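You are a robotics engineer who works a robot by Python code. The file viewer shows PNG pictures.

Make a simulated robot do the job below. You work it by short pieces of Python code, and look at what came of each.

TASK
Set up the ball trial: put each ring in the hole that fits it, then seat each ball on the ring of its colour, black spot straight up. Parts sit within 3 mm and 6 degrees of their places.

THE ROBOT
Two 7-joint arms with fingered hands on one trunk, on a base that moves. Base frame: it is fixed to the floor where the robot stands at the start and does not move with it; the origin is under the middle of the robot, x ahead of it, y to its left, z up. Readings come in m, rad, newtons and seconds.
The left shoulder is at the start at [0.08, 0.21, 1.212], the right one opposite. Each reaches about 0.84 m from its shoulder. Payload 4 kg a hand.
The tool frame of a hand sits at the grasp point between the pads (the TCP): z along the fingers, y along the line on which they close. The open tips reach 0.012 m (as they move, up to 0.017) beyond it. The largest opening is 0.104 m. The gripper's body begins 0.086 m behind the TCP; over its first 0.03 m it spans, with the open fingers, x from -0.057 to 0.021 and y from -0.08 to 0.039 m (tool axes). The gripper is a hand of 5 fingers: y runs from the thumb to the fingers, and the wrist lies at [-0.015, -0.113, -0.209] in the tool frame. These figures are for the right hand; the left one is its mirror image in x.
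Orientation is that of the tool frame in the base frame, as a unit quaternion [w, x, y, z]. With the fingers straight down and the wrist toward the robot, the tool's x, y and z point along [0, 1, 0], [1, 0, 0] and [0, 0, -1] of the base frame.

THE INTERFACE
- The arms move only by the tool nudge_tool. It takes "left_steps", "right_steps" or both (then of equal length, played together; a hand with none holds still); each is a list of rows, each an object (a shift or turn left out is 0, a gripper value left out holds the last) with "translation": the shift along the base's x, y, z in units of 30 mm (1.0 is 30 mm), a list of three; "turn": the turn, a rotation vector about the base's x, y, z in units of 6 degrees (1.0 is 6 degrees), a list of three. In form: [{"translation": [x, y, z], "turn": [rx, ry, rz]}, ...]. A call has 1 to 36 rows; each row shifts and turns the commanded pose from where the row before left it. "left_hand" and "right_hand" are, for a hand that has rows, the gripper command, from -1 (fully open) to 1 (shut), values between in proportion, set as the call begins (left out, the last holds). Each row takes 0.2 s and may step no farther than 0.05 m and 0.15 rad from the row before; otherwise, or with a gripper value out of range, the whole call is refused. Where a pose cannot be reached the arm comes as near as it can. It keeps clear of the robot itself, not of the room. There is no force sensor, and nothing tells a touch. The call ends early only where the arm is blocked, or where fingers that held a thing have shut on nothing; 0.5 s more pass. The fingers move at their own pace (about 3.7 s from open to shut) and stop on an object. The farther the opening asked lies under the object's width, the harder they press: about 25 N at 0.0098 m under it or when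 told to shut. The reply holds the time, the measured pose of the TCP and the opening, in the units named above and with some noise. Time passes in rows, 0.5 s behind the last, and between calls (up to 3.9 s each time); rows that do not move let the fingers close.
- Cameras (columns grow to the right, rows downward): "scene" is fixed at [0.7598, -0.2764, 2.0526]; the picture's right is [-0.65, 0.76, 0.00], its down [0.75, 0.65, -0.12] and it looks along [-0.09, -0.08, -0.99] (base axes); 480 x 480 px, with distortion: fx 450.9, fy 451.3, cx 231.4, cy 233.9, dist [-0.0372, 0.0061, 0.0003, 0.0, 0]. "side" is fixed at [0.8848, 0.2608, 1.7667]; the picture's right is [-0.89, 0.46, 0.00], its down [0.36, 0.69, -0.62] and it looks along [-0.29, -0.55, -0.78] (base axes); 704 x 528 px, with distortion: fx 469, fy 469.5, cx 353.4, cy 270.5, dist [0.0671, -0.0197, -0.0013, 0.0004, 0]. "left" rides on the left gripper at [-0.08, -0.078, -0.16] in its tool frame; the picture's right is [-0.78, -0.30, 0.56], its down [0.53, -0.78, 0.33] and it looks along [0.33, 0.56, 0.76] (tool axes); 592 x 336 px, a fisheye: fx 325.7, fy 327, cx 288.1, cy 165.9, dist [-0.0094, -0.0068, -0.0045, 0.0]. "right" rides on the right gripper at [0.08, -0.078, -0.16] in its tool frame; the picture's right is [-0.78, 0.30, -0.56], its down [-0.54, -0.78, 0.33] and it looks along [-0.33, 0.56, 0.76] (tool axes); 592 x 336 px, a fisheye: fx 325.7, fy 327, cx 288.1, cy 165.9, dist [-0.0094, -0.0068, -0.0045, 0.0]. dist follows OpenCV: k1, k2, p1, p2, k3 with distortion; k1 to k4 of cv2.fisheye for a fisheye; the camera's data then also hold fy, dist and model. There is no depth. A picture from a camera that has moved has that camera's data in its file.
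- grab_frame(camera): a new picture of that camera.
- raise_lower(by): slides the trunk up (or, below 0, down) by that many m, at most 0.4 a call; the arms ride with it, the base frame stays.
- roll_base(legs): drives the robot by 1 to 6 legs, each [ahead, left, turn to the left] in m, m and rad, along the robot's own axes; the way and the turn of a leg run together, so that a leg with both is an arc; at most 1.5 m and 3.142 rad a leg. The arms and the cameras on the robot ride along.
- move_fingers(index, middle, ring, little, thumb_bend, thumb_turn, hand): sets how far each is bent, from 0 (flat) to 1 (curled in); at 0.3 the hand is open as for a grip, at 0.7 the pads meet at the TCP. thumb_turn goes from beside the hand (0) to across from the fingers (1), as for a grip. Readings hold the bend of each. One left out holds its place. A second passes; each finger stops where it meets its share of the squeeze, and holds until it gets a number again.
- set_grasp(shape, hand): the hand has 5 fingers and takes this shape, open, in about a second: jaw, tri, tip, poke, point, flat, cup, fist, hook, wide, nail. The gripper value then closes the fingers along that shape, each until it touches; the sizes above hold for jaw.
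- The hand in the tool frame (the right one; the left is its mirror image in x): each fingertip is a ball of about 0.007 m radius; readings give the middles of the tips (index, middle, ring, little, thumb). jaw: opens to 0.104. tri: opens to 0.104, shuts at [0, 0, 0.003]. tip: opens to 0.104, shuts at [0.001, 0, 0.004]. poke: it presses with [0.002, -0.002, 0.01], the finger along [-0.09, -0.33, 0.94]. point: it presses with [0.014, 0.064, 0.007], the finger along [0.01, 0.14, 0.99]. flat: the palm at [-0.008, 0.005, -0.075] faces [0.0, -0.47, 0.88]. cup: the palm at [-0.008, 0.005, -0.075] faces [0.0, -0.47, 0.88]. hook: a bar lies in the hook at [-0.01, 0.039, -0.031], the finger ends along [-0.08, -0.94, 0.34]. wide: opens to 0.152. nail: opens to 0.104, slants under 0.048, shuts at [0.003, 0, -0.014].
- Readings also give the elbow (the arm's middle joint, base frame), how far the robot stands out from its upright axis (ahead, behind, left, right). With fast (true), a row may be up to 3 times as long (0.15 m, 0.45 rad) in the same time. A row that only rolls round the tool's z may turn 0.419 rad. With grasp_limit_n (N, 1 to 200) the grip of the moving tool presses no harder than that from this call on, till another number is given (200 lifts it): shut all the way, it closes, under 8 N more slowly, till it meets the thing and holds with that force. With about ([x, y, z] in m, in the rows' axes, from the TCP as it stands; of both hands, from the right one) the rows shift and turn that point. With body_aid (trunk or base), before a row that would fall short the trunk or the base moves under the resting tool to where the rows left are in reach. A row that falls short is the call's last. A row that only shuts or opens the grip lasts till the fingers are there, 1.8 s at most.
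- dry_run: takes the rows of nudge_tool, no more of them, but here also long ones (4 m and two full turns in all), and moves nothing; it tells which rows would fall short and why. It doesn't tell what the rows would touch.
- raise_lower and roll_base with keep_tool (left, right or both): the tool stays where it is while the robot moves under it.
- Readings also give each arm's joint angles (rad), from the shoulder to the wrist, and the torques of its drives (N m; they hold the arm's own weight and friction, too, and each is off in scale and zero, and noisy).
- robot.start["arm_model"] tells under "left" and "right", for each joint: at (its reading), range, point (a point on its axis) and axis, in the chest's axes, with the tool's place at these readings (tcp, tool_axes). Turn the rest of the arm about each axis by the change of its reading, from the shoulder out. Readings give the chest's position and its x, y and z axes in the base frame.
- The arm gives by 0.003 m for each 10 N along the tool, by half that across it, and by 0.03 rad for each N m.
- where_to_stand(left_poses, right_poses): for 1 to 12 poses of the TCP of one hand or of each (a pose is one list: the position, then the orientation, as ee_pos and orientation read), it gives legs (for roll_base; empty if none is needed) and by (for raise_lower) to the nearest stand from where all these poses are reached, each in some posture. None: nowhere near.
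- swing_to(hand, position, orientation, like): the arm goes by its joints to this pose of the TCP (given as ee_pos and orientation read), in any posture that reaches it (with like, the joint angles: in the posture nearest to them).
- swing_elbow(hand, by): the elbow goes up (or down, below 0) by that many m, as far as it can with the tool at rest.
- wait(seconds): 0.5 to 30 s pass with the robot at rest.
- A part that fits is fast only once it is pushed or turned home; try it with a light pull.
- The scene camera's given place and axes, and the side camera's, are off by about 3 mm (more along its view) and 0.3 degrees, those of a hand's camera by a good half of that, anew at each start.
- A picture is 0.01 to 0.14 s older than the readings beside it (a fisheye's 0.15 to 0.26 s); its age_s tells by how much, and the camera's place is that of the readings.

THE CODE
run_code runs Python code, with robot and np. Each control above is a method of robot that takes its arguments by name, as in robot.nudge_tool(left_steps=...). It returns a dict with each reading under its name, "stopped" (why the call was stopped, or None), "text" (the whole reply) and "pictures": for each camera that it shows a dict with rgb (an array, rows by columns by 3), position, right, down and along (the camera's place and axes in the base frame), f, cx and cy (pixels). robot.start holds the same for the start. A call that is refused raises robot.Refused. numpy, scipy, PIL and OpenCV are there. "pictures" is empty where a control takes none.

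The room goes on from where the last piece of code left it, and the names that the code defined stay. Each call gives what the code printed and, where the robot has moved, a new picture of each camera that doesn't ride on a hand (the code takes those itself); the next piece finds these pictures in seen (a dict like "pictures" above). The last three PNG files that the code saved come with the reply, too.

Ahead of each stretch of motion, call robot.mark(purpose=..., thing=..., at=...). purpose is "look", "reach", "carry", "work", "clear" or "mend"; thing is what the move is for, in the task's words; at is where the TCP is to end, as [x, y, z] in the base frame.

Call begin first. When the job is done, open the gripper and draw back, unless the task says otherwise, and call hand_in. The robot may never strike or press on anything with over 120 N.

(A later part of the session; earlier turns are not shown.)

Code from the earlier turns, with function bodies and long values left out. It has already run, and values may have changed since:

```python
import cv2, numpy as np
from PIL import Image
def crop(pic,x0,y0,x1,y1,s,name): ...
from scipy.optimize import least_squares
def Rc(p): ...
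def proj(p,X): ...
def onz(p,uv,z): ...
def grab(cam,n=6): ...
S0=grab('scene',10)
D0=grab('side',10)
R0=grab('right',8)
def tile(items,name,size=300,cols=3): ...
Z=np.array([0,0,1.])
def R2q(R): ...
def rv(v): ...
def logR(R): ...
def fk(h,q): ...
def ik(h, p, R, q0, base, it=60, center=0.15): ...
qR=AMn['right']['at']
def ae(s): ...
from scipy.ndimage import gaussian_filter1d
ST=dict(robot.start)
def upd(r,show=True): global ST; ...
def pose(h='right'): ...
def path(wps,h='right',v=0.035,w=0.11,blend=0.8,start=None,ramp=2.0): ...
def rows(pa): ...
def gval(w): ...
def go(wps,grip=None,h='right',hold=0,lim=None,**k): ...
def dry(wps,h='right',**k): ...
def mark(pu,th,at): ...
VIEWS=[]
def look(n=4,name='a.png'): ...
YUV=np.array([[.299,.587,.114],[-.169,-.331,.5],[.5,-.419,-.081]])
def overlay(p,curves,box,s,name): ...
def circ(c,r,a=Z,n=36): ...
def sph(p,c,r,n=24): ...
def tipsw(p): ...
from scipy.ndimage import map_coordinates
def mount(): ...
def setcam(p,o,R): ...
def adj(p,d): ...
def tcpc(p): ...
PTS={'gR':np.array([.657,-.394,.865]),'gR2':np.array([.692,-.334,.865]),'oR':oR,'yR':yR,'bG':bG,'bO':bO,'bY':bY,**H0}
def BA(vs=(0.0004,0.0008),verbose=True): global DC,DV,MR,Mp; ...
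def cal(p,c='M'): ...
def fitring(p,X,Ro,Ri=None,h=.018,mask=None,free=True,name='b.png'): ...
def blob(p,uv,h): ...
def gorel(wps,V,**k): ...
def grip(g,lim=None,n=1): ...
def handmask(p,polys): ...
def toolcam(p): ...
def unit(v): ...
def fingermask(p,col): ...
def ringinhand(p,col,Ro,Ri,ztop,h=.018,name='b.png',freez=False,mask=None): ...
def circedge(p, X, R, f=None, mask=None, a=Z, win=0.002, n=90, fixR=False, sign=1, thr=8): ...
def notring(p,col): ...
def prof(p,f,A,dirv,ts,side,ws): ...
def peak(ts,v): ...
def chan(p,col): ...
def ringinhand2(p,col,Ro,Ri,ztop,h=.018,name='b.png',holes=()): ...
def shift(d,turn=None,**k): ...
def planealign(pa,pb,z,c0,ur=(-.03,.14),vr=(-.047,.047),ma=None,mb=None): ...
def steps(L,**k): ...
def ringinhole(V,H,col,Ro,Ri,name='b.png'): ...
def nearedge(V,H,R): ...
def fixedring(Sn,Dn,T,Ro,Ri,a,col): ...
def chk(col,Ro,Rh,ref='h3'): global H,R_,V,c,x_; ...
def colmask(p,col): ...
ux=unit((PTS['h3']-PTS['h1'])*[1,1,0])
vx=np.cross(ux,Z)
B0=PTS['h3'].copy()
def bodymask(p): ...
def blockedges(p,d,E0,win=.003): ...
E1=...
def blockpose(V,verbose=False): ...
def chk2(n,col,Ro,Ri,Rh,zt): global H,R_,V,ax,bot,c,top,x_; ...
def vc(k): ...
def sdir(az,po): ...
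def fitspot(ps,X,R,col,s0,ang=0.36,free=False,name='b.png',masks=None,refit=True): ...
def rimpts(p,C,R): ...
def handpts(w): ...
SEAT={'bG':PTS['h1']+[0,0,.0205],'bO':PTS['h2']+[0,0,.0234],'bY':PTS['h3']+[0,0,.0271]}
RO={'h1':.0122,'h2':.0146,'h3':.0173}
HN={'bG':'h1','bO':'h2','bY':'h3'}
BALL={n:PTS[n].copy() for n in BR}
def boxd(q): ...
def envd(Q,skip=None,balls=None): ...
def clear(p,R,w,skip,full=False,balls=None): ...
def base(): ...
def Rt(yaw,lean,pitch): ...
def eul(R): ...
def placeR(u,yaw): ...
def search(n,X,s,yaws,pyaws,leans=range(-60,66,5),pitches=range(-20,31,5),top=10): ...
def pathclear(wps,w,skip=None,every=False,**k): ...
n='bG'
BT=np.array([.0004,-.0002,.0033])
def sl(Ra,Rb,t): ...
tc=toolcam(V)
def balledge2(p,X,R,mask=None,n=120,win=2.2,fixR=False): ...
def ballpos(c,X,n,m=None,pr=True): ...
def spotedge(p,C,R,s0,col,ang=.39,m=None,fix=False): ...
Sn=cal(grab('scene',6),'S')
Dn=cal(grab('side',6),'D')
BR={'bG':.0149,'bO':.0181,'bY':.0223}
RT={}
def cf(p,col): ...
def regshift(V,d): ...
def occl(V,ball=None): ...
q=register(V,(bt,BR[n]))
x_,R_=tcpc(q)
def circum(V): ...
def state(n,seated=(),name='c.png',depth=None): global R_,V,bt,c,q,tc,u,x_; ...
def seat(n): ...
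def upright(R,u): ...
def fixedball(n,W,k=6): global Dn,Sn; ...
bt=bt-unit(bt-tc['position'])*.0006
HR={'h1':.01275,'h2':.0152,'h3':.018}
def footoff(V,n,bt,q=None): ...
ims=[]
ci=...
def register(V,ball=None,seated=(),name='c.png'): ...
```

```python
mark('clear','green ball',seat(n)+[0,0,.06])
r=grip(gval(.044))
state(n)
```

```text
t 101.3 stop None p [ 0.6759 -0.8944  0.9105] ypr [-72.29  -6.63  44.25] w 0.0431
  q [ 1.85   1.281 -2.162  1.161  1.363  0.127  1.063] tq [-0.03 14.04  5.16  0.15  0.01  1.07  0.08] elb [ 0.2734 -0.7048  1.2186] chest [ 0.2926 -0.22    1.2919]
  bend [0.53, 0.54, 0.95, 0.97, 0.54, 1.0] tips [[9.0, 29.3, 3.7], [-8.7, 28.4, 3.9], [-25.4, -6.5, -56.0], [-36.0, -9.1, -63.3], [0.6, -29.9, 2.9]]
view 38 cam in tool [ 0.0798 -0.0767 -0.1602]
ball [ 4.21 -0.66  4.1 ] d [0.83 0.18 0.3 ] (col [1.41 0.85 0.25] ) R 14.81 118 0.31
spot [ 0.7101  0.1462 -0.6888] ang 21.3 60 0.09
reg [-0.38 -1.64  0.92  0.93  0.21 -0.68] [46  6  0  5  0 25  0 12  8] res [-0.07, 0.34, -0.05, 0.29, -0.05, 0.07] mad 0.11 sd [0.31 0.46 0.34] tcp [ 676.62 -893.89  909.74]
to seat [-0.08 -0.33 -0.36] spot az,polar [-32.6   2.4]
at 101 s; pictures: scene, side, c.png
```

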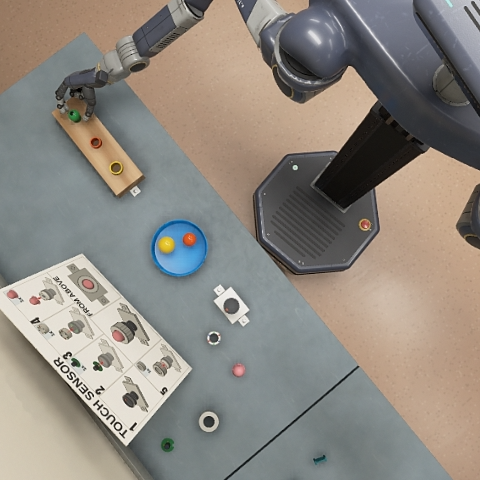

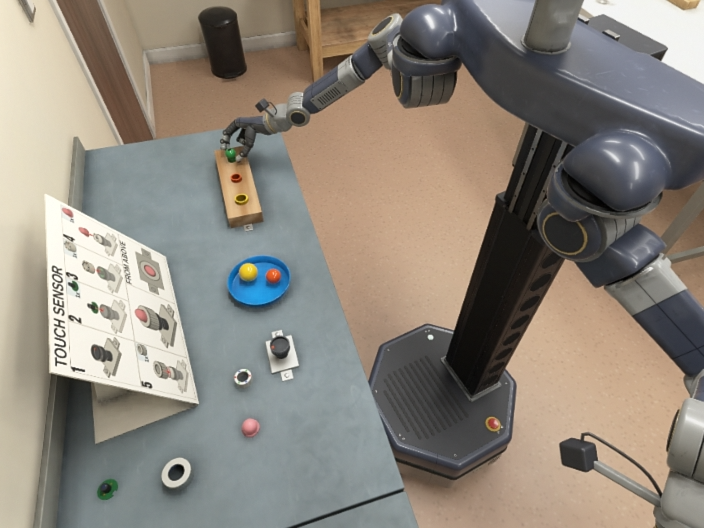

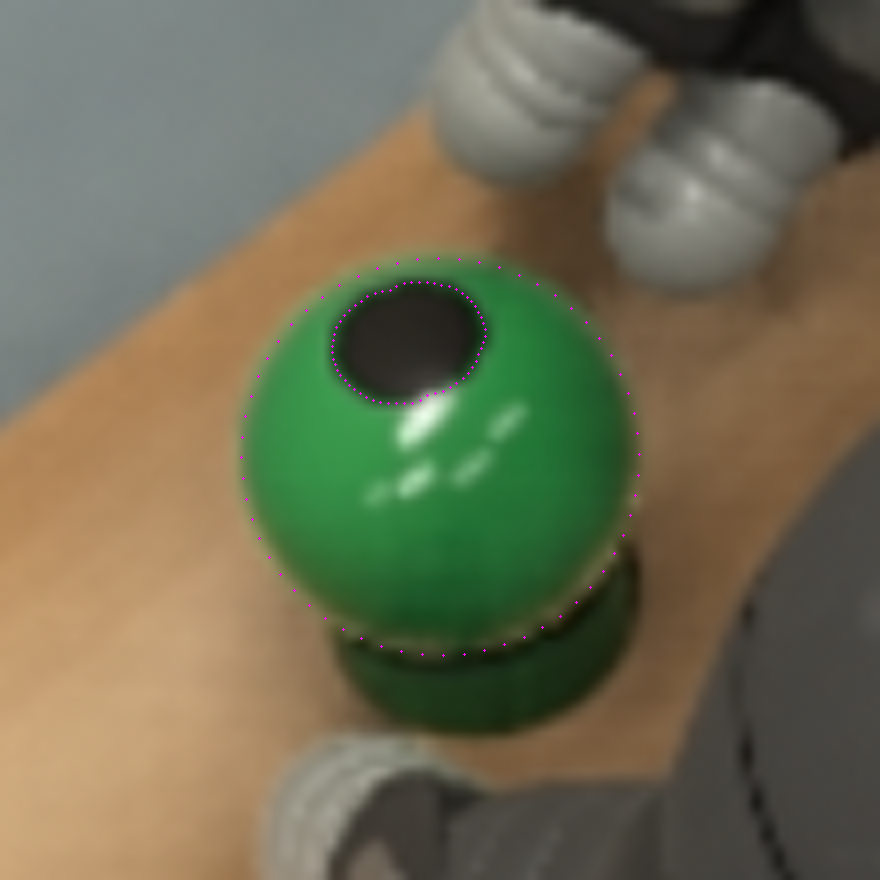

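```python
BALL['bG']=x_+R_@bt
def ikm(p,R,b=None,seeds=None):
    best=None
    for q0 in seeds or [qR,[0.6,.8,-1.7,1.5,-.2,-1.6,1.1],[1.6,1.2,-2,1.5,1.3,-.8,-1.5],[1.5,1.,-2,1.5,0,.5,2.]]:
        a=ik('right',p,R,q0,b or base(),it=45)
        if a[1]<1e-3 and (best is None or a[2]>best[2]): best=a
    return best
def search(n,X,s,yaws,pyaws,leans,pitches=range(-20,31,5),top=10,b=None):
    w=2*BR[n]+.007;out=[]
    for yaw in yaws:
        for ln in leans:
            for pi in pitches:
                R1=Rt(yaw,ln,pi);u=R1.T@s
                if u[2]>-.1: continue
                c1=clear(X-R1@BT,R1,w,n)
                if c1<0: continue
                for py in pyaws:
                    R2=placeR(u,py);c2=clear(SEAT[n]-R2@BT,R2,w,n);out.append((min(c1,c2)+.1*max(c1,c2),R1,R2))
    out.sort(key=lambda a:-a[0]);k=0
    for sc,R1,R2 in out[:80]:
        a=ikm(X-R1@BT,R1,b);bb=ikm(SEAT[n]-R2@BT,R2,b)
        if a is None or bb is None or min(a[2],bb[2])<.15: continue
        print(round(sc,1),eul(R1),eul(R2),round(a[2],2),round(bb[2],2),'|',clear(X-R1@BT,R1,w,n,1),'|',clear(SEAT[n]-R2@BT,R2,w,n,1));k+=1
        if k>=top: break
p=vc('R');Y,Rr,_=ballpos(p,PTS['bO'],'bO')
for ang in [.31,.37]:
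    sO,a,e=fitspot([p],Y,BR['bO'],'O',sdir(-165,120),ang=ang,name='b.png',refit=False);print(ae(sO),e)
search('bO',BALL['bO'],sO,range(80,141,10),[-70,-85,-100,-115],range(40,71,4))
print()
search('bO',BALL['bO'],sO,range(-100,-39,10),[30,50,70,85],range(-70,-39,4))
```

```text
ball [ 731.71 -446.97  875.32] d [ 0.09 -0.13  0.14] (col [ 0.08 -0.03  0.1 ] ) R 17.18 120 0.12
[-164.9  114.7] 5.377796751630601
[-164.1  118.3] 5.382588560075734
1.5 [110.  52.  15.] [-100.   -66.3   -3.5] 0.33 0.77 | rim/th2:3.5 floor/th:2.7 table/cam:19.9 bY/th:11.8 | block/ring:2.6 h2/mid:6.7 table/wr2:68.2 bG/idx3:36.2
1.5 [110.  52.  15.] [-115.   -66.3   -3.5] 0.33 0.64 | rim/th2:3.5 floor/th:2.7 table/cam:19.9 bY/th:11.8 | block/ring:2.6 h2/mid:6.7 table/wr2:59.4 h3/th2:32.6
1.1 [120.  52.  15.] [-100.   -69.     4.9] 0.47 0.77 | rim/idx:1.8 floor/th:2.7 table/cam:19.9 block/wr2:27.0 | block/lit:2.1 h2/mid:9.3 table/wr2:45.3 h3/th2:32.9
1.0 [120.  56.  15.] [-115.   -65.     4.9] 0.44 0.59 | rim/idx:1.1 table/cam:6.9 floor/th:2.7 block/wr2:20.0 | block/lit:6.3 h2/mid:9.4 table/wr2:47.6 h3/th2:28.5
0.9 [100.  52.  10.] [-100.   -65.2   -9.8] 0.36 0.78 | rim/idx:1.8 floor/th:5.2 table/cam:26.1 bY/th:15.4 | block/ring:1.5 h2/mid:5.0 table/lit:36.7 bG/idx3:32.6
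0.9 [100.  52.  10.] [-115.   -65.2   -9.8] 0.36 0.73 | rim/idx:1.8 floor/th:5.2 table/cam:26.1 bY/th:15.4 | block/ring:1.5 h2/mid:5.0 table/lit:36.7 h3/th2:37.5
0.9 [120.  56.  15.] [-100.   -65.     4.9] 0.44 0.74 | rim/idx:1.1 table/cam:6.9 floor/th:2.7 block/wr2:20.0 | block/lit:4.6 h2/mid:9.4 table/wr2:57.1 h3/th:32.4
0.8 [110.  56.  15.] [-115.   -62.3   -3.5] 0.3 0.71 | rim/th2:1.1 table/cam:6.9 floor/th:2.7 bY/th:11.9 | block/ring:5.5 h2/mid:6.9 table/wr2:73.8 h3/th2:34.1
0.8 [110.  56.  15.] [-100.   -62.3   -3.5] 0.3 0.78 | rim/th2:1.1 table/cam:6.9 floor/th:2.7 bY/th:11.9 | block/lit:5.6 h2/mid:6.9 table/wr2:80.7 bG/idx3:36.1
0.7 [100.  52.  15.] [-100.   -64.4  -12.1] 0.37 0.79 | rim/th2:1.2 floor/th:2.7 table/cam:18.8 bY/th:16.0 | block/ring:1.5 h2/mid:4.5 table/lit:37.3 bG/idx3:31.3

-1.3 [-50. -42.  -0.] [ 30.   78.5 -21.1] 0.68 0.2 | bY/idx:0.0 rim/lit:0.4 floor/mid:3.4 table/mid:9.1 | block/idx:-2.3 h3/idx3:0.2 h2/idx:1.8 table/cam:27.4
-1.4 [-100.  -42.   10.] [70.  81.9 17.2] 0.6 0.19 | rim/ring:1.1 floor/th:4.6 table/th:10.3 bY/idx:18.3 | table/cam:-7.2 block/th2:6.6 h2/th:6.3 h3/idx3:32.7
-1.6 [-100.  -42.   15.] [70.  83.1 14.4] 0.59 0.18 | rim/th2:0.3 floor/th:2.2 table/th:7.9 bY/idx:18.7 | table/cam:-7.9 block/th2:7.9 h2/th:7.2 h3/idx3:30.8
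at 101 s; pictures: b.png
```

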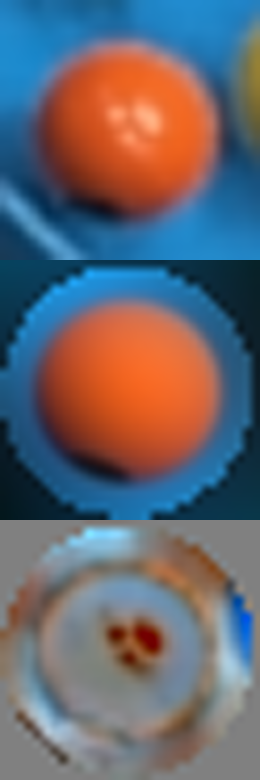

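```python
n='bO';X=BALL[n];w=.044;sO=sdir(-164,118);qn=ST['right_joint angles']
for yaw in [-85,-75,-65,-55]:
    for ln,pi in [(-35,0),(-35,8),(-30,5),(-40,8)]:
        R1=Rt(yaw,ln,pi);a=ikm(X-R1@BT,R1,seeds=[qn]);print(yaw,ln,pi,np.round(R1.T@sO,2),None if a is None else (np.round(a[0],2),np.round(a[3],2)),clear(X-R1@BT,R1,w,n,1))
for yaw in [-70,-55,-40,-25]:
    for ln in [30,10,-20,-45]:
        R1=Rt(yaw,ln,5);a=ikm(SEAT[n]-R1@BT,R1,seeds=[qR]);print(yaw,ln,None if a is None else np.round(a[0],2),clear(SEAT[n]-R1@BT,R1,.05,n,1))
```

```text
-85 -35 0 [-0.98  0.17 -0.11] (array([ 1.38,  0.41, -2.12,  1.79, -0.5 , -1.59,  2.45]), array([ 0.38, -0.56,  1.02])) rim/ring:2.3 floor/mid:4.3 table/mid:10.0 bY/idx:10.1
-85 -35 8 [-0.99  0.1  -0.1 ] (array([ 1.34,  0.35, -2.12,  1.72, -0.67, -1.65,  2.42]), array([ 0.38, -0.54,  1.01])) rim/th:2.6 floor/th:5.6 bY/idx:10.5 table/th:11.3
-85 -30 5 [-0.99  0.13 -0.02] (array([ 1.34,  0.29, -2.  ,  1.74, -0.62, -1.64,  2.27]), array([ 0.37, -0.52,  1.01])) rim/th:5.7 floor/th:7.2 bY/idx:9.9 table/th:12.9
-85 -40 8 [-0.98  0.1  -0.18] (array([ 1.36,  0.41, -2.22,  1.72, -0.68, -1.63,  2.57]), array([ 0.38, -0.56,  1.02])) rim/ring:1.2 floor/th:5.6 bY/idx:11.0 table/th:11.3
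-75 -35 0 [-0.99  0.02 -0.12] (array([ 1.41,  0.59, -2.22,  1.85, -0.4 , -1.47,  2.47]), array([ 0.38, -0.61,  1.05])) rim/ring:2.5 floor/mid:4.3 bY/idx:5.9 table/mid:10.0
-75 -35 8 [-0.99 -0.05 -0.12] (array([ 1.37,  0.53, -2.25,  1.8 , -0.56, -1.55,  2.46]), array([ 0.39, -0.59,  1.04])) rim/th:0.9 floor/th:5.6 bY/idx:6.6 table/th:11.3
-75 -30 5 [-1.   -0.03 -0.04] (array([ 1.36,  0.49, -2.14,  1.81, -0.47, -1.56,  2.31]), array([ 0.38, -0.58,  1.03])) rim/th:3.5 bY/idx:5.9 floor/th:7.2 table/th:12.9
-75 -40 8 [-0.98 -0.05 -0.21] (array([ 1.39,  0.58, -2.34,  1.79, -0.61, -1.51,  2.6 ]), array([ 0.39, -0.6 ,  1.05])) rim/th:-0.2 floor/th:5.6 bY/idx:7.0 table/th:11.3
-65 -35 0 [-0.98 -0.14 -0.12] (array([ 1.44,  0.73, -2.29,  1.89, -0.34, -1.3 ,  2.45]), array([ 0.38, -0.64,  1.08])) bY/idx:2.7 rim/ring:3.3 floor/mid:4.3 table/mid:10.0
-65 -35 8 [-0.97 -0.2  -0.14] (array([ 1.4 ,  0.69, -2.35,  1.85, -0.5 , -1.4 ,  2.47]), array([ 0.39, -0.63,  1.07])) rim/th:-0.7 bY/idx:3.6 floor/th:5.6 table/th:11.3
-65 -30 5 [-0.98 -0.18 -0.04] (array([ 1.38,  0.66, -2.24,  1.87, -0.38, -1.42,  2.33]), array([ 0.39, -0.62,  1.06])) rim/th:1.7 bY/idx:2.9 floor/th:7.2 table/th:12.9
-65 -40 8 [-0.95 -0.2  -0.22] (array([ 1.44,  0.72, -2.42,  1.84, -0.59, -1.34,  2.6 ]), array([ 0.38, -0.64,  1.08])) rim/th:-1.7 bY/idx:4.0 floor/th:5.6 table/th:11.3
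-55 -35 0 [-0.95 -0.29 -0.09] (array([ 1.48,  0.85, -2.33,  1.91, -0.3 , -1.1 ,  2.39]), array([ 0.38, -0.66,  1.1 ])) bY/idx:0.1 rim/th:2.2 floor/mid:4.3 table/mid:10.0
-55 -35 8 [-0.93 -0.35 -0.13] (array([ 1.45,  0.81, -2.41,  1.88, -0.49, -1.2 ,  2.46]), array([ 0.38, -0.66,  1.1 ])) rim/th:-2.0 bY/idx:2.1 floor/th:5.6 table/th:11.3
-55 -30 5 [-0.94 -0.33 -0.03] (array([ 1.42,  0.8 , -2.31,  1.9 , -0.34, -1.24,  2.3 ]), array([ 0.39, -0.65,  1.09])) rim/th:0.3 bY/idx:0.9 floor/th:7.2 table/th:12.9
-55 -40 8 [-0.91 -0.35 -0.21] (array([ 1.5 ,  0.83, -2.47,  1.86, -0.6 , -1.13,  2.59]), array([ 0.37, -0.66,  1.1 ])) rim/th:-2.6 bY/idx:2.4 floor/th:5.6 table/th:11.3
-70 30 [ 0.88  0.6  -0.59  1.18 -0.55 -1.54  0.68] h2/th:13.1 block/th:13.6 h3/th2:34.6 bG/mid:38.0
-70 10 [ 1.02  0.47 -0.49  1.42 -0.36 -1.35  0.64] h2/th:13.0 block/th:13.5 bG/mid:36.3 h3/th:38.2
-70 -20 [ 1.11  0.28 -0.2   1.56  0.12 -1.03  0.41] h2/th:12.9 block/th:13.3 bG/mid2:30.7 h1/mid:38.9
-70 -45 [ 1.14  0.21  0.03  1.45  0.74 -0.89  0.05] block/mid:12.2 h2/th:12.8 bG/mid3:21.9 h1/mid2:34.8
-55 30 [ 1.01  0.49 -0.64  1.36 -0.5  -1.36  0.44] h2/th:13.1 block/th:13.6 h3/th2:42.5 bG/mid:41.8
-55 10 [ 1.09  0.4  -0.46  1.49 -0.21 -1.21  0.3 ] h2/th:13.0 block/th:13.5 bG/mid:42.9 h3/th:45.9
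-55 -20 [ 1.15  0.34 -0.13  1.48  0.4  -1.09  0.  ] h2/th:12.9 block/th:13.3 bG/lit:35.2 h1/lit:47.6
-55 -45 [ 1.19  0.36  0.08  1.26  0.91 -1.13 -0.26] block/mid:12.2 h2/th:12.8 bG/lit:24.5 h1/lit:31.7
-40 30 [ 1.11  0.37 -0.6   1.49 -0.4  -1.15  0.12] h2/th:13.1 block/th:13.6 h3/cam:106.1 table/cam:142.1
-40 10 [ 1.14  0.37 -0.39  1.52  0.02 -1.13 -0.08] h2/th:13.0 block/th:13.5 bG/lit:53.0 h3/cam:137.0
-40 -20 [ 1.19  0.44 -0.1   1.35  0.61 -1.21 -0.33] h2/th:12.9 block/th:13.3 bG/lit:25.4 h1/lit:40.3
-40 -45 [ 1.25  0.54  0.04  1.02  1.   -1.33 -0.48] bG/lit:6.4 block/mid:12.2 h2/th:12.8 h1/lit:18.0
-25 30 [ 1.16  0.29 -0.5   1.56 -0.17 -0.99 -0.31] h2/th:13.1 block/th:13.6 h3/cam:109.5 table/cam:142.1
-25 10 [ 1.18  0.38 -0.32  1.5   0.28 -1.13 -0.48] h2/th:13.0 block/th:13.5 bG/lit:52.1 h3/cam:141.6
-25 -20 [ 1.24  0.56 -0.13  1.17  0.77 -1.34 -0.6 ] h2/th:12.9 block/th:13.3 bG/lit:21.1 h1/lit:37.5
-25 -45 [ 1.3   0.75 -0.09  0.69  1.1  -1.46 -0.7 ] bG/lit:-4.5 h1/lit:12.6 block/mid:12.2 h2/th:12.8
at 101 s; pictures: none, as the robot has not moved
```

```python
BT=np.array([.0015,-.0002,.0034])
R1=Rt(-85,-31,3);g=X-R1@BT;back=unit(Z*1.5-R1[:,2]);p0,R_=tcpc(q)
b0=unit(Z-R_[:,2])
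wp=[(p0+b0*.05,R_),(p0+b0*.06+[0.01,.05,.02],sl(R_,R1,.15)),(g+back*.095+[0,-.02,0],R1),(g+back*.033,R1)]
pathclear(wp,.043,None,1,start=(p0,R_));pathclear([(g,R1)],.045,n,1,start=wp[-1]);dry(wp,start=(p0,R_),ramp=3)
mark('reach','orange ball',g)
r=go(wp,start=(p0,R_),grip=gval(.047),ramp=3)
V=look();c=cal(V)
Y,Rr,_=ballpos(c,X,n,fingermask(V,'O'))
Sn=cal(grab('scene',8),'S');Dn=cal(grab('side',8),'D')
tile([(Sn,proj(Sn,BALL['bG']),14),(Dn,proj(Dn,BALL['bG']),14)],'b.png',450,2)
```

```text
min at 1 of 73 bG/th:5.7 block/th:9.8 h1/th:9.9 table/wr2:121.4
[ 3.6  3.6  4.   5.6  8.3 11.  13.2 15.3 17.1 18.6 20.1 21.7 23.4 25.2 27.2 29.2 31.4 33.6 35.  35.1 35.3 35.4 35.4 35.5 35.6 35.7 35.7 35.8 35.9 36.  36.
 36.1 36.2 36.3 36.3 36.4 36.5 36.5 36.6 36.7 36.7 36.8 36.9 36.9 37.  37.  37.1 37.2 37.2 37.3 37.3 37.4 37.5 37.5 37.6 37.6 37.7 37.7 37.7 37.7 37.6 37.3
 36.9 36.4 34.7 31.5 28.  24.2 20.5 16.8 13.5 11.3 10.7]
min at 7 of 8 rim/ring:5.6 floor/mid:5.9 bY/idx:10.7 table/mid:11.6
[16.3 15.5 13.2 10.5  7.9  5.4  3.6  3. ]
right hand would fall short: row 8, 9, 10, 11, 12, 13, 14, 15, 16 (row 8: joint 3, 5 at its end (1 is at the shoulder); short by 0.012 m and 0.017 rad; another posture of the arm reaches the last pose; with body_aid the robot looks for a place from which the rows are in reach)
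right fingertips at the last pose, as now bent (base frame): [[0.734, -0.476, 0.913], [0.718, -0.478, 0.904], [0.671, -0.443, 0.945], [0.657, -0.443, 0.945], [0.721, -0.418, 0.906]]
19 rows
t 103.4 stop None p [ 0.676  -0.7411  0.9816] ypr [-76.88  -4.97  39.47] w 0.0458
  q [ 1.595  1.794 -2.56   1.934  2.868  0.763  0.168] tq [ 0.79 11.92  3.18 -0.4  -0.6   0.78  0.1 ] elb [ 0.3559 -0.7179  1.3735] chest [ 0.293  -0.2195  1.2916]
  bend [0.52, 0.52, 0.95, 0.96, 0.53, 1.0] tips [[9.1, 29.7, 3.6], [-9.1, 31.0, 3.8], [-25.4, -6.5, -56.0], [-36.9, -8.5, -61.8], [-0.5, -31.4, 3.4]]
view 39 cam in tool [ 0.0798 -0.0773 -0.1601]
Traceback (most recent call last):
  File "code68", line 10, in <module>
    Y,Rr,_=ballpos(c,X,n,fingermask(V,'O'))
           ~~~~~~~^^^^^^^^^^^^^^^^^^^^^^^^^
  File "code53", line 20, in ballpos
    d,al,e,E=balledge(c,X,BR[n],n[1],win=4.5 if c['model']=='fisheye' else 3,excl=m);Y0=c['position']+d*(d@(X-c['position']))
             ~~~~~~~~^^^^^^^^^^^^^^^^^^^^^^^^^^^^^^^^^^^^^^^^^^^^^^^^^^^^^^^^^^^^^^^
  File "code12", line 18, in balledge
    s=least_squares(res,[0,0,0],loss='cauchy',f_scale=0.4,x_scale=1e-3); z=s.x
  File "code12", line 17, in res
    dd=d+z[0]*e+z[1]*g;dd/=np.linalg.norm(dd);return (np.arccos(E@dd)-al-(0 if fixR else z[2]))*p['f']
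                                                                ~^~~
ValueError: matmul: Input operand 1 has a mismatch in its core dimension 0, with gufunc signature (n?,k),(k,m?)->(n?,m?) (size 3 is different from 0)
at 103 s; pictures: scene, side, a.png
```

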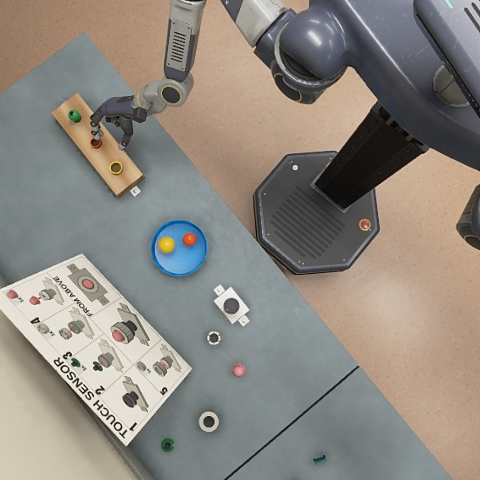

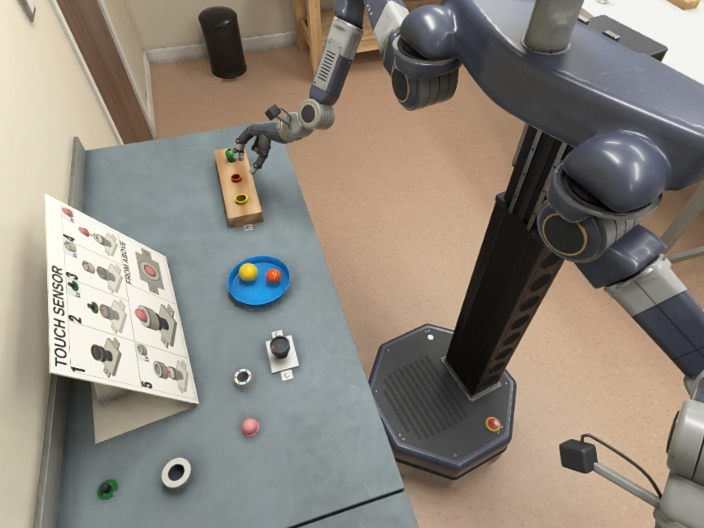

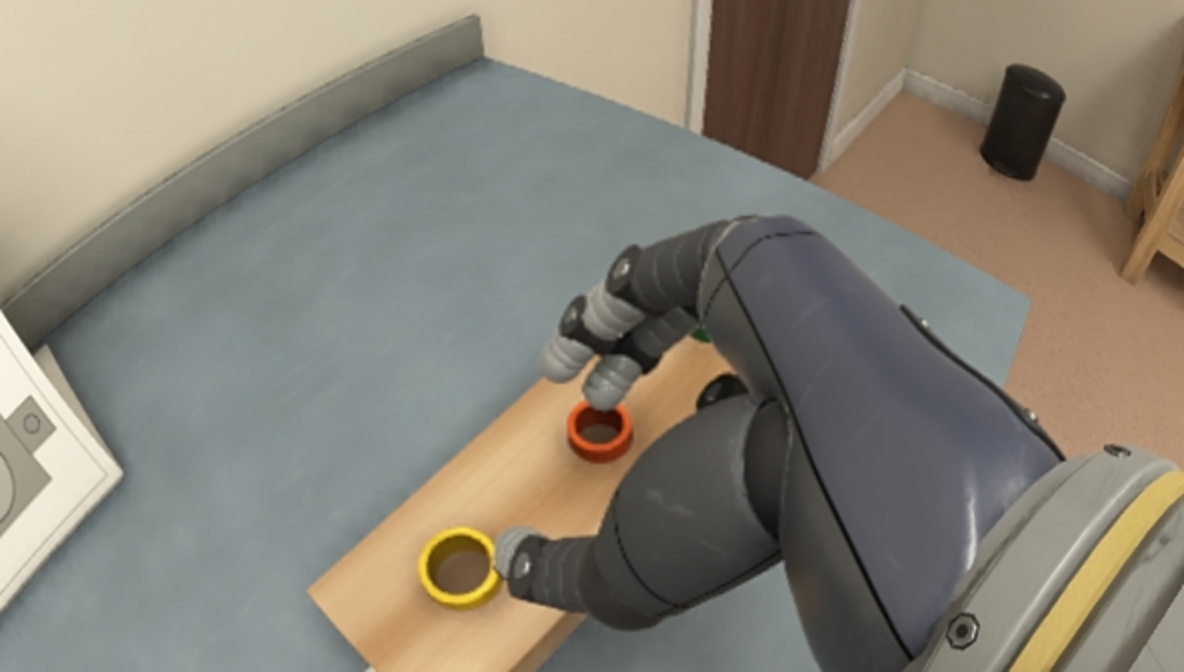

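```python
def dry(wps,h='right',**k):
    t=robot.dry_run(**{h+'_steps':rows(path(wps,h,**k))})['text'].split('\n')[0];print(t);assert t.startswith('every row')
q0=np.array(ST['right_joint angles']);ch=np.array(ST['chest position'])
tp=g+back*.10
for seed in [[1.34,0.29,-2.0,1.74,-0.62,-1.64,2.27],[1.1,.6,-1.8,2,-.7,-1.7,2.],[.6,.3,-1,1.9,-.7,-1.8,1.7],[1.2,1.0,-2.2,2,-.9,-1.5,2.4]]:
    a=ik('right',tp,R1,seed,base(),center=0.02);print(np.round(a[0],2),a[1],a[2],a[3])
    o=[]
    for t in np.linspace(0,1,11):
        x,R,P_,_=fk('right',q0+(a[0]-q0)*t);o.append(np.r_[x+ch,clear(x+ch,R,.046,None)])
    print(np.round(np.array(o).T,2))
Sn=cal(grab('scene',8),'S');Dn=cal(grab('side',8),'D')
tile([(Sn,proj(Sn,BALL['bG']),14),(Dn,proj(Dn,BALL['bG']),14)],'b.png',450,2)
```

```text
[ 1.36  0.21 -1.91  2.07 -0.68 -1.83  1.98] 4.3179237067453056e-07 0.17676505329135184 [ 0.3669 -0.4997  1.0003]
[[ 0.67  0.72  0.71  0.67  0.64  0.62  0.64  0.67  0.71  0.72  0.71]
 [-0.74 -0.59 -0.46 -0.37 -0.31 -0.28 -0.28 -0.3  -0.34 -0.39 -0.45]
 [ 0.98  0.97  0.97  0.97  0.95  0.93  0.91  0.9   0.92  0.94  0.98]
 [36.32 28.11 28.23 23.9  24.83 24.49 20.51 17.57 19.08 23.97 38.98]]
[ 1.32  0.24 -1.88  2.07 -0.66 -1.85  2.  ] 3.880464553770881e-07 0.1603473732513656 [ 0.3712 -0.5065  1.0021]
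[[ 0.67  0.72  0.71  0.68  0.64  0.62  0.64  0.67  0.71  0.72  0.71]
 [-0.74 -0.59 -0.46 -0.37 -0.31 -0.28 -0.28 -0.3  -0.34 -0.39 -0.45]
 [ 0.98  0.97  0.97  0.97  0.95  0.93  0.91  0.9   0.92  0.94  0.98]
 [36.32 28.35 28.41 24.25 25.07 24.86 20.7  17.7  18.96 23.94 38.98]]
[ 0.73 -0.13 -1.08  2.07 -0.91 -1.6   1.75] 1.7434328873144522e-07 0.4086001240237511 [ 0.3233 -0.4093  0.9958]
[[ 0.67  0.75  0.76  0.74  0.71  0.72  0.74  0.78  0.8   0.78  0.71]
 [-0.74 -0.56 -0.4  -0.3  -0.23 -0.2  -0.19 -0.22 -0.28 -0.36 -0.45]
 [ 0.98  0.99  1.03  1.06  1.07  1.07  1.07  1.06  1.04  1.01  0.98]
 [36.32 31.55 30.36 30.86 31.31 33.63 36.58 39.15 40.76 40.18 38.98]]
[ 1.27  0.27 -1.86  2.07 -0.63 -1.87  2.04] 3.033457656776259e-07 0.1372943513405036 [ 0.3776 -0.5162  1.005 ]
[[ 0.67  0.72  0.71  0.68  0.64  0.62  0.64  0.67  0.7   0.72  0.71]
 [-0.74 -0.59 -0.46 -0.37 -0.31 -0.29 -0.29 -0.3  -0.34 -0.39 -0.45]
 [ 0.98  0.97  0.97  0.97  0.96  0.93  0.91  0.9   0.92  0.94  0.98]
 [36.32 28.57 28.65 24.4  25.29 25.06 20.37 17.28 18.38 23.55 38.98]]
at 103 s; pictures: b.png
```

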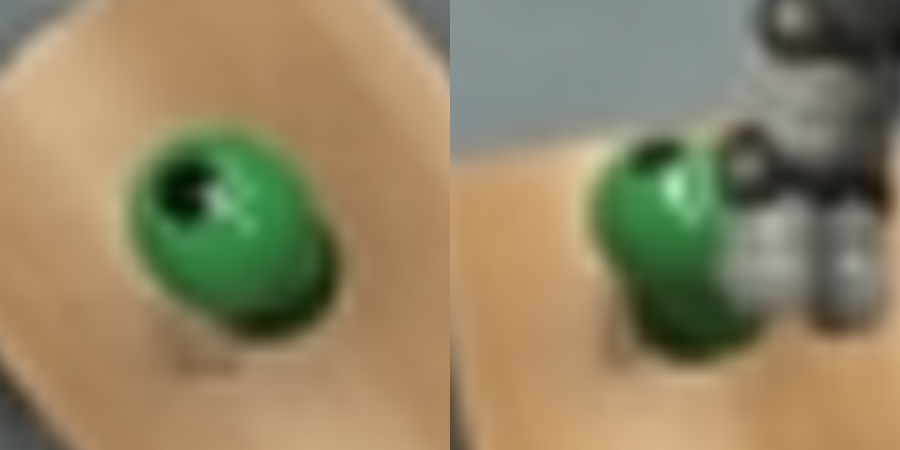

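```python
res=[]
for y in [-.47,-.53,-.6,-.66]:
  for z in [1.0,1.03]:
    for seed in [[1.5,.9,-2.2,2.1,-.3,-1.2,2.3],[1.34,0.29,-2.0,1.74,-0.62,-1.64,2.27],[1.1,.1,-1.4,2,-.7,-1.5,1.8],[.8,0,-.8,1.9,-.7,-1.3,1.4],[.6,0,-.3,1.9,-.5,-1.1,1.0]]:
        tp=np.array([.712,y,z]);a=ik('right',tp,R1,seed,base(),center=0.01)
        if a[1]>1e-3: continue
        F=[fk('right',q0+(a[0]-q0)*t) for t in np.linspace(0,1,21)];xs=np.array([f[0] for f in F])+ch
        L=np.linalg.norm(np.diff(xs,axis=0),axis=1).sum()+np.linalg.norm(tp-(g+back*.033));A=sum(np.linalg.norm(logR(b[1]@a_[1].T)) for a_,b in zip(F,F[1:]))
        res.append((round(L,2),round(A,2),y,z,np.round(a[0],2),round(xs[:,2].min(),3),round(xs[:,1].max(),2),round(min(clear(f[0]+ch,f[1],.046,None) for f in F),1)))
for r_ in sorted(res,key=lambda r:r[0]+.1*r[1])[:14]: print(*r_)
```

```text
0.8 2.44 -0.66 1.0 [ 1.68  1.13 -1.89  2.06  0.18 -1.39  2.22] 0.936 -0.45 24.9
0.82 2.48 -0.66 1.0 [ 1.75  0.93 -1.8   2.06  0.09 -1.42  2.01] 0.945 -0.43 26.4
0.83 2.49 -0.66 1.03 [ 1.67  1.16 -1.79  2.11  0.26 -1.45  2.16] 0.96 -0.44 34.3
0.82 2.77 -0.6 1.0 [ 1.58  0.94 -1.89  2.14  0.03 -1.61  2.21] 0.927 -0.39 17.6
0.83 2.78 -0.6 1.0 [ 1.66  0.75 -1.82  2.14 -0.09 -1.6   2.01] 0.937 -0.38 17.9
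0.86 2.59 -0.66 1.03 [ 1.72  0.88 -1.66  2.11  0.13 -1.51  1.89] 0.975 -0.42 33.3
0.85 2.85 -0.6 1.03 [ 1.54  0.97 -1.77  2.19  0.1  -1.69  2.16] 0.951 -0.38 29.8
0.83 3.12 -0.53 1.0 [ 1.5   0.48 -1.82  2.16 -0.37 -1.77  1.94] 0.932 -0.32 19.5
0.83 3.13 -0.53 1.0 [ 1.39  0.7  -1.85  2.16 -0.19 -1.84  2.17] 0.92 -0.34 15.7
0.87 2.92 -0.6 1.03 [ 1.6   0.68 -1.66  2.19 -0.09 -1.69  1.86] 0.969 -0.36 32.2
0.84 3.39 -0.47 1.0 [ 1.15  0.47 -1.73  2.13 -0.43 -1.97  2.09] 0.924 -0.29 26.2
0.86 3.35 -0.47 1.0 [ 1.27  0.19 -1.7   2.13 -0.67 -1.82  1.84] 0.949 -0.27 28.0
0.87 3.25 -0.53 1.03 [ 1.3   0.73 -1.71  2.21 -0.14 -1.93  2.11] 0.945 -0.33 29.2
0.9 3.3 -0.53 1.03 [ 1.35  0.39 -1.58  2.21 -0.41 -1.84  1.77] 0.976 -0.3 31.0
at 103 s; pictures: none, as the robot has not moved
```

```python
tp=np.array([.712,-.46,1.01]);a=ik('right',tp,R1,[1.1,.1,-1.45,2.15,-.75,-1.75,1.75],base(),center=.01)
F=[fk('right',q0+(a[0]-q0)*t) for t in np.linspace(0,1,21)];print(a[0],min(f[0][2] for f in F)+ch[2],min(clear(f[0]+ch,f[1],.046,None) for f in F))
mark('mend','orange ball',tp)
r=upd(robot.swing_to(hand='right',position=tp.tolist(),orientation=R2q(R1),like=a[0].tolist()))
wp=[(g+back*.07,R1),(g+back*.033,R1)];dry(wp+[(g,R1)])
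mark('reach','orange ball',g)
r=go(wp,v=.03)
V=look();c=cal(V)
Y,Rr,_=ballpos(c,X,n,fingermask(V,'O'))
```

```text
[ 0.9539  0.1019 -1.3661  2.136  -0.7549 -1.8186  1.7543] 0.98041948498682 30.176621976430408
t 109.1 stop None p [ 0.7135 -0.4594  1.0097] ypr [-84.98  -2.94  30.89] w 0.0458
  q [ 0.894  0.059 -1.293  2.145 -0.792 -1.792  1.73 ] tq [ 0.33  1.98  0.74  4.18 -0.92  0.56  0.02] elb [ 0.3649 -0.4522  0.9901] chest [ 0.2937 -0.2181  1.2916]
  bend [0.52, 0.52, 0.95, 0.96, 0.53, 1.0] tips [[9.1, 29.7, 3.6], [-9.1, 31.0, 3.8], [-25.4, -6.5, -56.0], [-36.9, -8.5, -61.8], [-0.5, -31.4, 3.4]]
every row is in reach
6 rows
t 110.7 stop None p [ 0.7198 -0.4478  0.9086] ypr [-85.1   -2.91  31.12] w 0.0458
  q [ 0.85  -0.283 -1.042  1.887 -0.993 -1.295  1.833] tq [ 0.28  0.38 -0.62  5.64 -0.83  0.42  0.05] elb [ 0.3007 -0.3713  1.008 ] chest [ 0.2936 -0.2178  1.2916]
  bend [0.52, 0.52, 0.95, 0.96, 0.53, 1.0] tips [[9.1, 29.7, 3.6], [-9.1, 31.0, 3.8], [-25.4, -6.5, -56.0], [-36.9, -8.5, -61.8], [-0.5, -31.4, 3.4]]
view 40 cam in tool [ 0.0805 -0.0774 -0.1614]
ball [ 731.67 -447.23  875.35] d [ 0.05 -0.39  0.16] (col [ 0.09 -0.45  0.19] ) R 17.57 100 0.05
at 111 s; pictures: scene, side, a.png
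```

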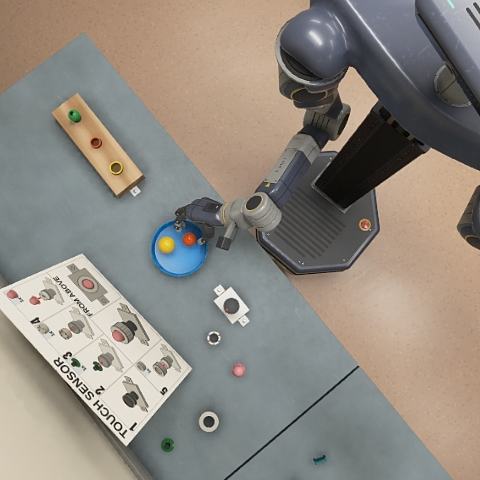

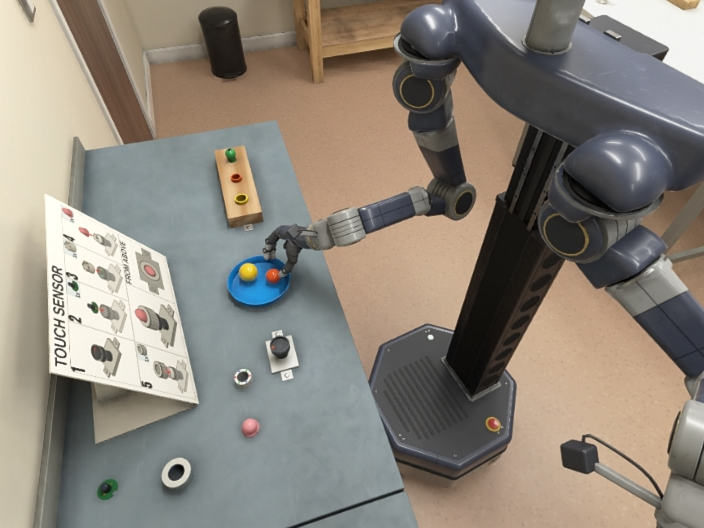

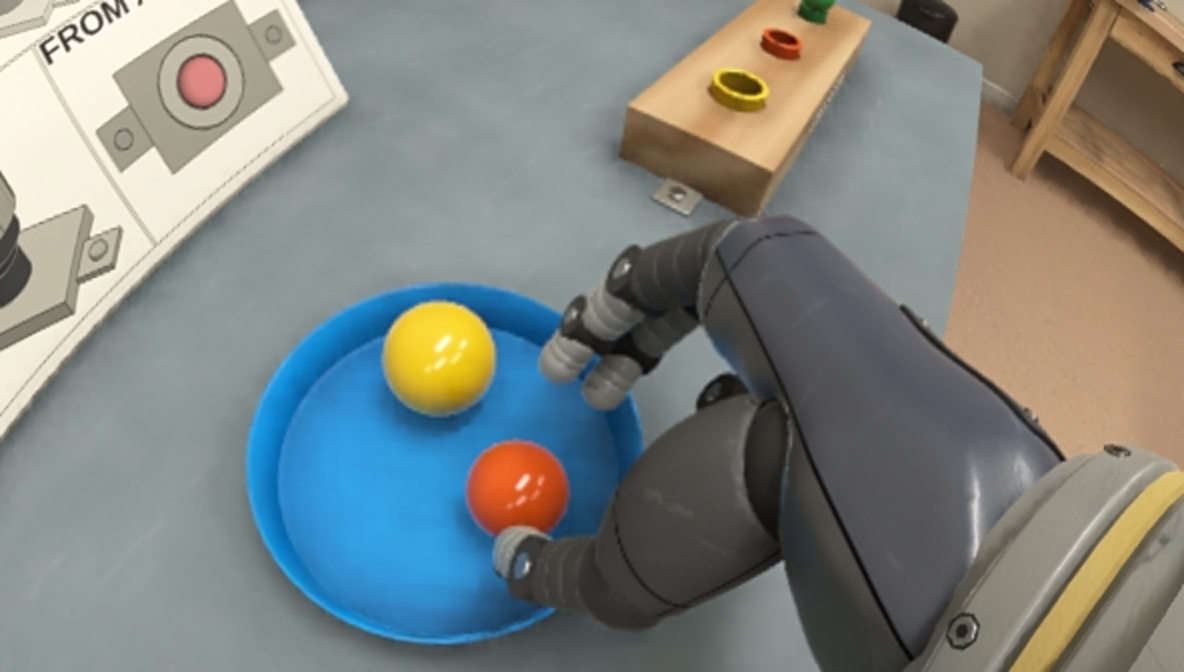

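```python
g=Y-R1@BT;dry([(g,R1)],start=tcpc(V))
r=gorel([(g,R1)],V,v=.012,ramp=1.5)
r=grip(1,6)
V=look(name=None);crop(V,220,150,340,310,5,'a.png')
tc=toolcam(V);bt,Rr,_=ballpos(tc,BT,n,fingermask(V,'O'));print(circum(V)*1000)
u=R1.T@sO
p0,R_=pose();R2=Rt(-62,32,6);g2=seat(n)-R2@bt;print(ae(R2@u))
mid=(np.array([.735,-.56,.955]),Rt(-80,32,5))
wp=[(p0+back*.04,R_),(p0+[-.005,-.03,.075],sl(R_,mid[1],.35)),mid]
wp2=[(g2+[.005,.04,.06],R2),(g2+[0,0,.03],R2)]
pathclear(wp+wp2,.03,n,1);dry(wp+wp2+[(g2,R2)])
```

```text
every row is in reach
5 rows
t 112.2 stop None p [ 0.7268 -0.446   0.8775] ypr [-85.1   -2.91  31.12] w 0.0458
  q [ 0.852 -0.264 -1.028  1.773 -1.    -1.23   1.92 ] tq [ 0.55  1.02 -1.    5.17 -0.81  0.28  0.14] elb [ 0.3048 -0.3755  1.0049] chest [ 0.2935 -0.2178  1.2916]
  bend [0.52, 0.52, 0.95, 0.96, 0.53, 1.0] tips [[9.1, 29.7, 3.6], [-9.1, 31.0, 3.8], [-25.4, -6.5, -56.0], [-36.9, -8.5, -61.8], [-0.5, -31.4, 3.4]]
t 113.7 stop None p [ 0.727  -0.4457  0.8772] ypr [-84.99  -2.94  31.12] w 0.0287
  q [ 0.852 -0.262 -1.03   1.772 -1.    -1.23   1.92 ] tq [ 0.24  0.21 -0.83  5.67 -0.9   0.29  0.08] elb [ 0.3048 -0.3755  1.0049] chest [ 0.2935 -0.2178  1.2916]
  bend [0.58, 0.58, 0.98, 0.99, 0.6, 1.0] tips [[8.2, 23.0, 4.3], [-8.3, 22.6, 2.8], [-23.3, -7.6, -60.1], [-36.2, -7.1, -66.7], [-0.1, -22.3, 1.9]]
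view 41 cam in tool [ 0.0806 -0.0766 -0.1596]
ball [2.11 0.26 3.47] d [0.61 0.46 0.07] (col [0.69 0.61 0.04] ) R 17.65 102 0.11
[0.5457 1.0075 2.8085]
[-146.1   55.4]
min at 0 of 68 rim/ring:5.5 floor/mid:5.3 table/mid:11.0 bY/idx:15.2
[ 2.9  3.9  7.  11.  14.4 16.9 19.5 22.2 24.7 26.5 28.1 29.7 31.3 32.8 34.3 35.6 36.9 37.9 38.9 39.2 39.  38.8 38.2 37.6 37.  35.6 34.  32.4 30.9 29.4 28.
 26.7 25.6 24.8 24.2 23.8 23.7 23.7 23.9 24.2 24.5 24.9 25.2 25.6 25.9 26.3 26.7 27.1 27.4 27.8 28.2 28.6 28.9 29.3 29.7 30.1 30.4 30.7 30.9 30.9 30.9 30.7
 29.7 28.6 27.5 26.4 24.6 24. ]
every row is in reach
at 114 s; pictures: scene, side, a.png
```

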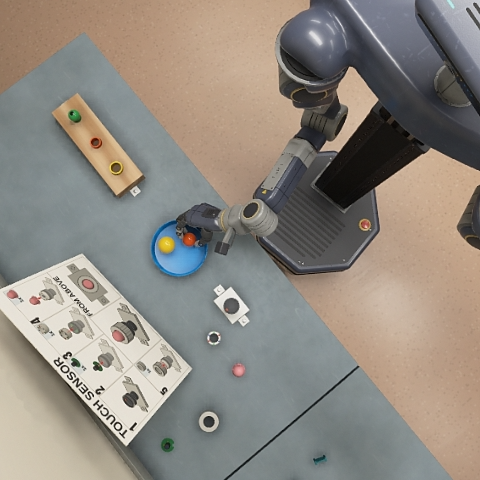

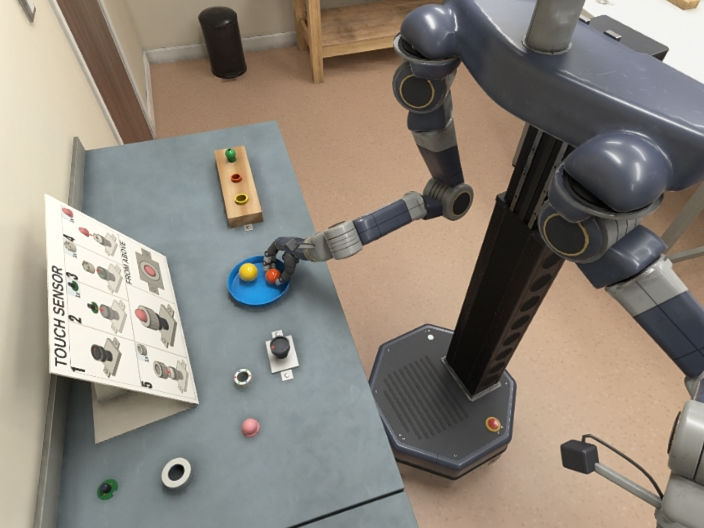

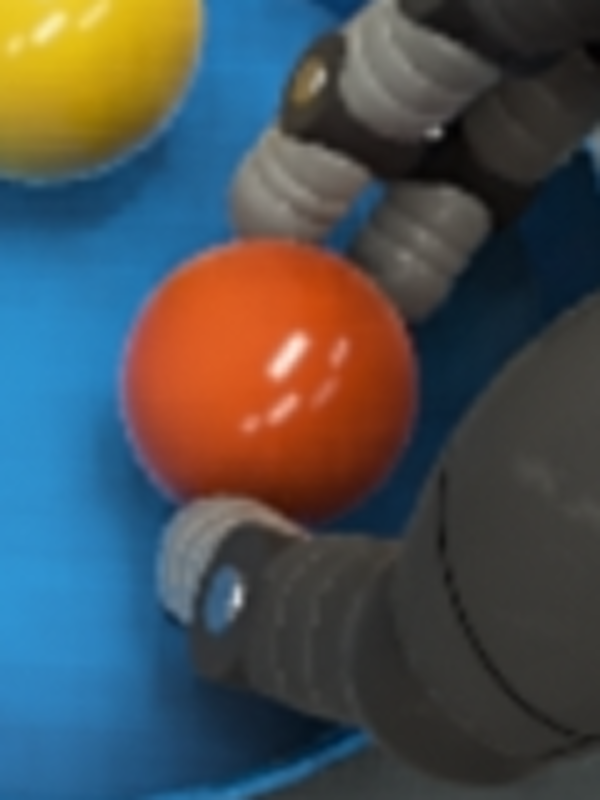

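```python
def camat(p,R): return setcam(V,p+R@Mp,R@MR)
for y in [-.50,-.53,-.56]:
    cc=camat(np.array([.735,y,.955]),Rt(-80,32,5));print(y,proj(cc,BALL['bY']),ae(cc['position']-BALL['bY']))
vd=[unit(p['position']-BALL['bY']) for p in [S0,D0,R0,VIEWS[0],VIEWS[22],VIEWS[27],VIEWS[40],VIEWS[41]]];print([ae(v) for v in vd])
for az in range(-180,180,20):
    print(az,min(po for po in range(60,181) if max(v@sdir(az,po) for v in vd)<np.cos(np.radians(92))),end='; ')
```

```text
-0.5 [138.5109 194.3448] [46.2 38.7]
-0.53 [112.1042 231.1302] [35.3 34.2]
-0.56 [ 84.5858 272.4311] [20.4 30.6]
[array([95.8, 10. ]), array([82. , 40.2]), array([165.1,  54.2]), array([-149.4,   24.5]), array([-132.9,   43.1]), array([-133.8,   42.4]), array([124.8,  35.3]), array([121.8,  39.5])]
-180 146; -160 141; -140 135; -120 135; -100 131; -80 122; -60 108; -40 90; -20 88; 0 100; 20 115; 40 125; 60 131; 80 133; 100 131; 120 137; 140 144; 160 147;
at 114 s; pictures: none, as the robot has not moved
```

```python
mark('carry','orange ball',g2)
r=go(wp,v=.03,w=.11)
V=look();c=cal(V)
tile([(c,proj(c,BALL['bY']),60)],'b.png',600,1)
```

```text
14 rows
t 117.0 stop None p [ 0.7381 -0.5602  0.9544] ypr [-80.11  -5.29 -32.19] w 0.0277
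  q [-0.161  0.613  0.211  1.23  -1.073 -2.004  0.838] tq [ 0.42 11.15 -1.1   4.97 -0.99  0.08  0.17] elb [ 0.5265 -0.4004  1.0345] chest [ 0.2933 -0.218   1.2907]
  bend [0.58, 0.58, 1.0, 1.0, 0.61, 1.0] tips [[9.3, 21.3, 4.3], [-8.3, 22.1, 4.4], [-25.3, -4.4, -64.0], [-36.7, -6.5, -71.4], [-0.6, -22.0, 3.2]]
view 42 cam in tool [ 0.0791 -0.0775 -0.1603]
at 117 s; pictures: scene, side, a.png, b.png
```

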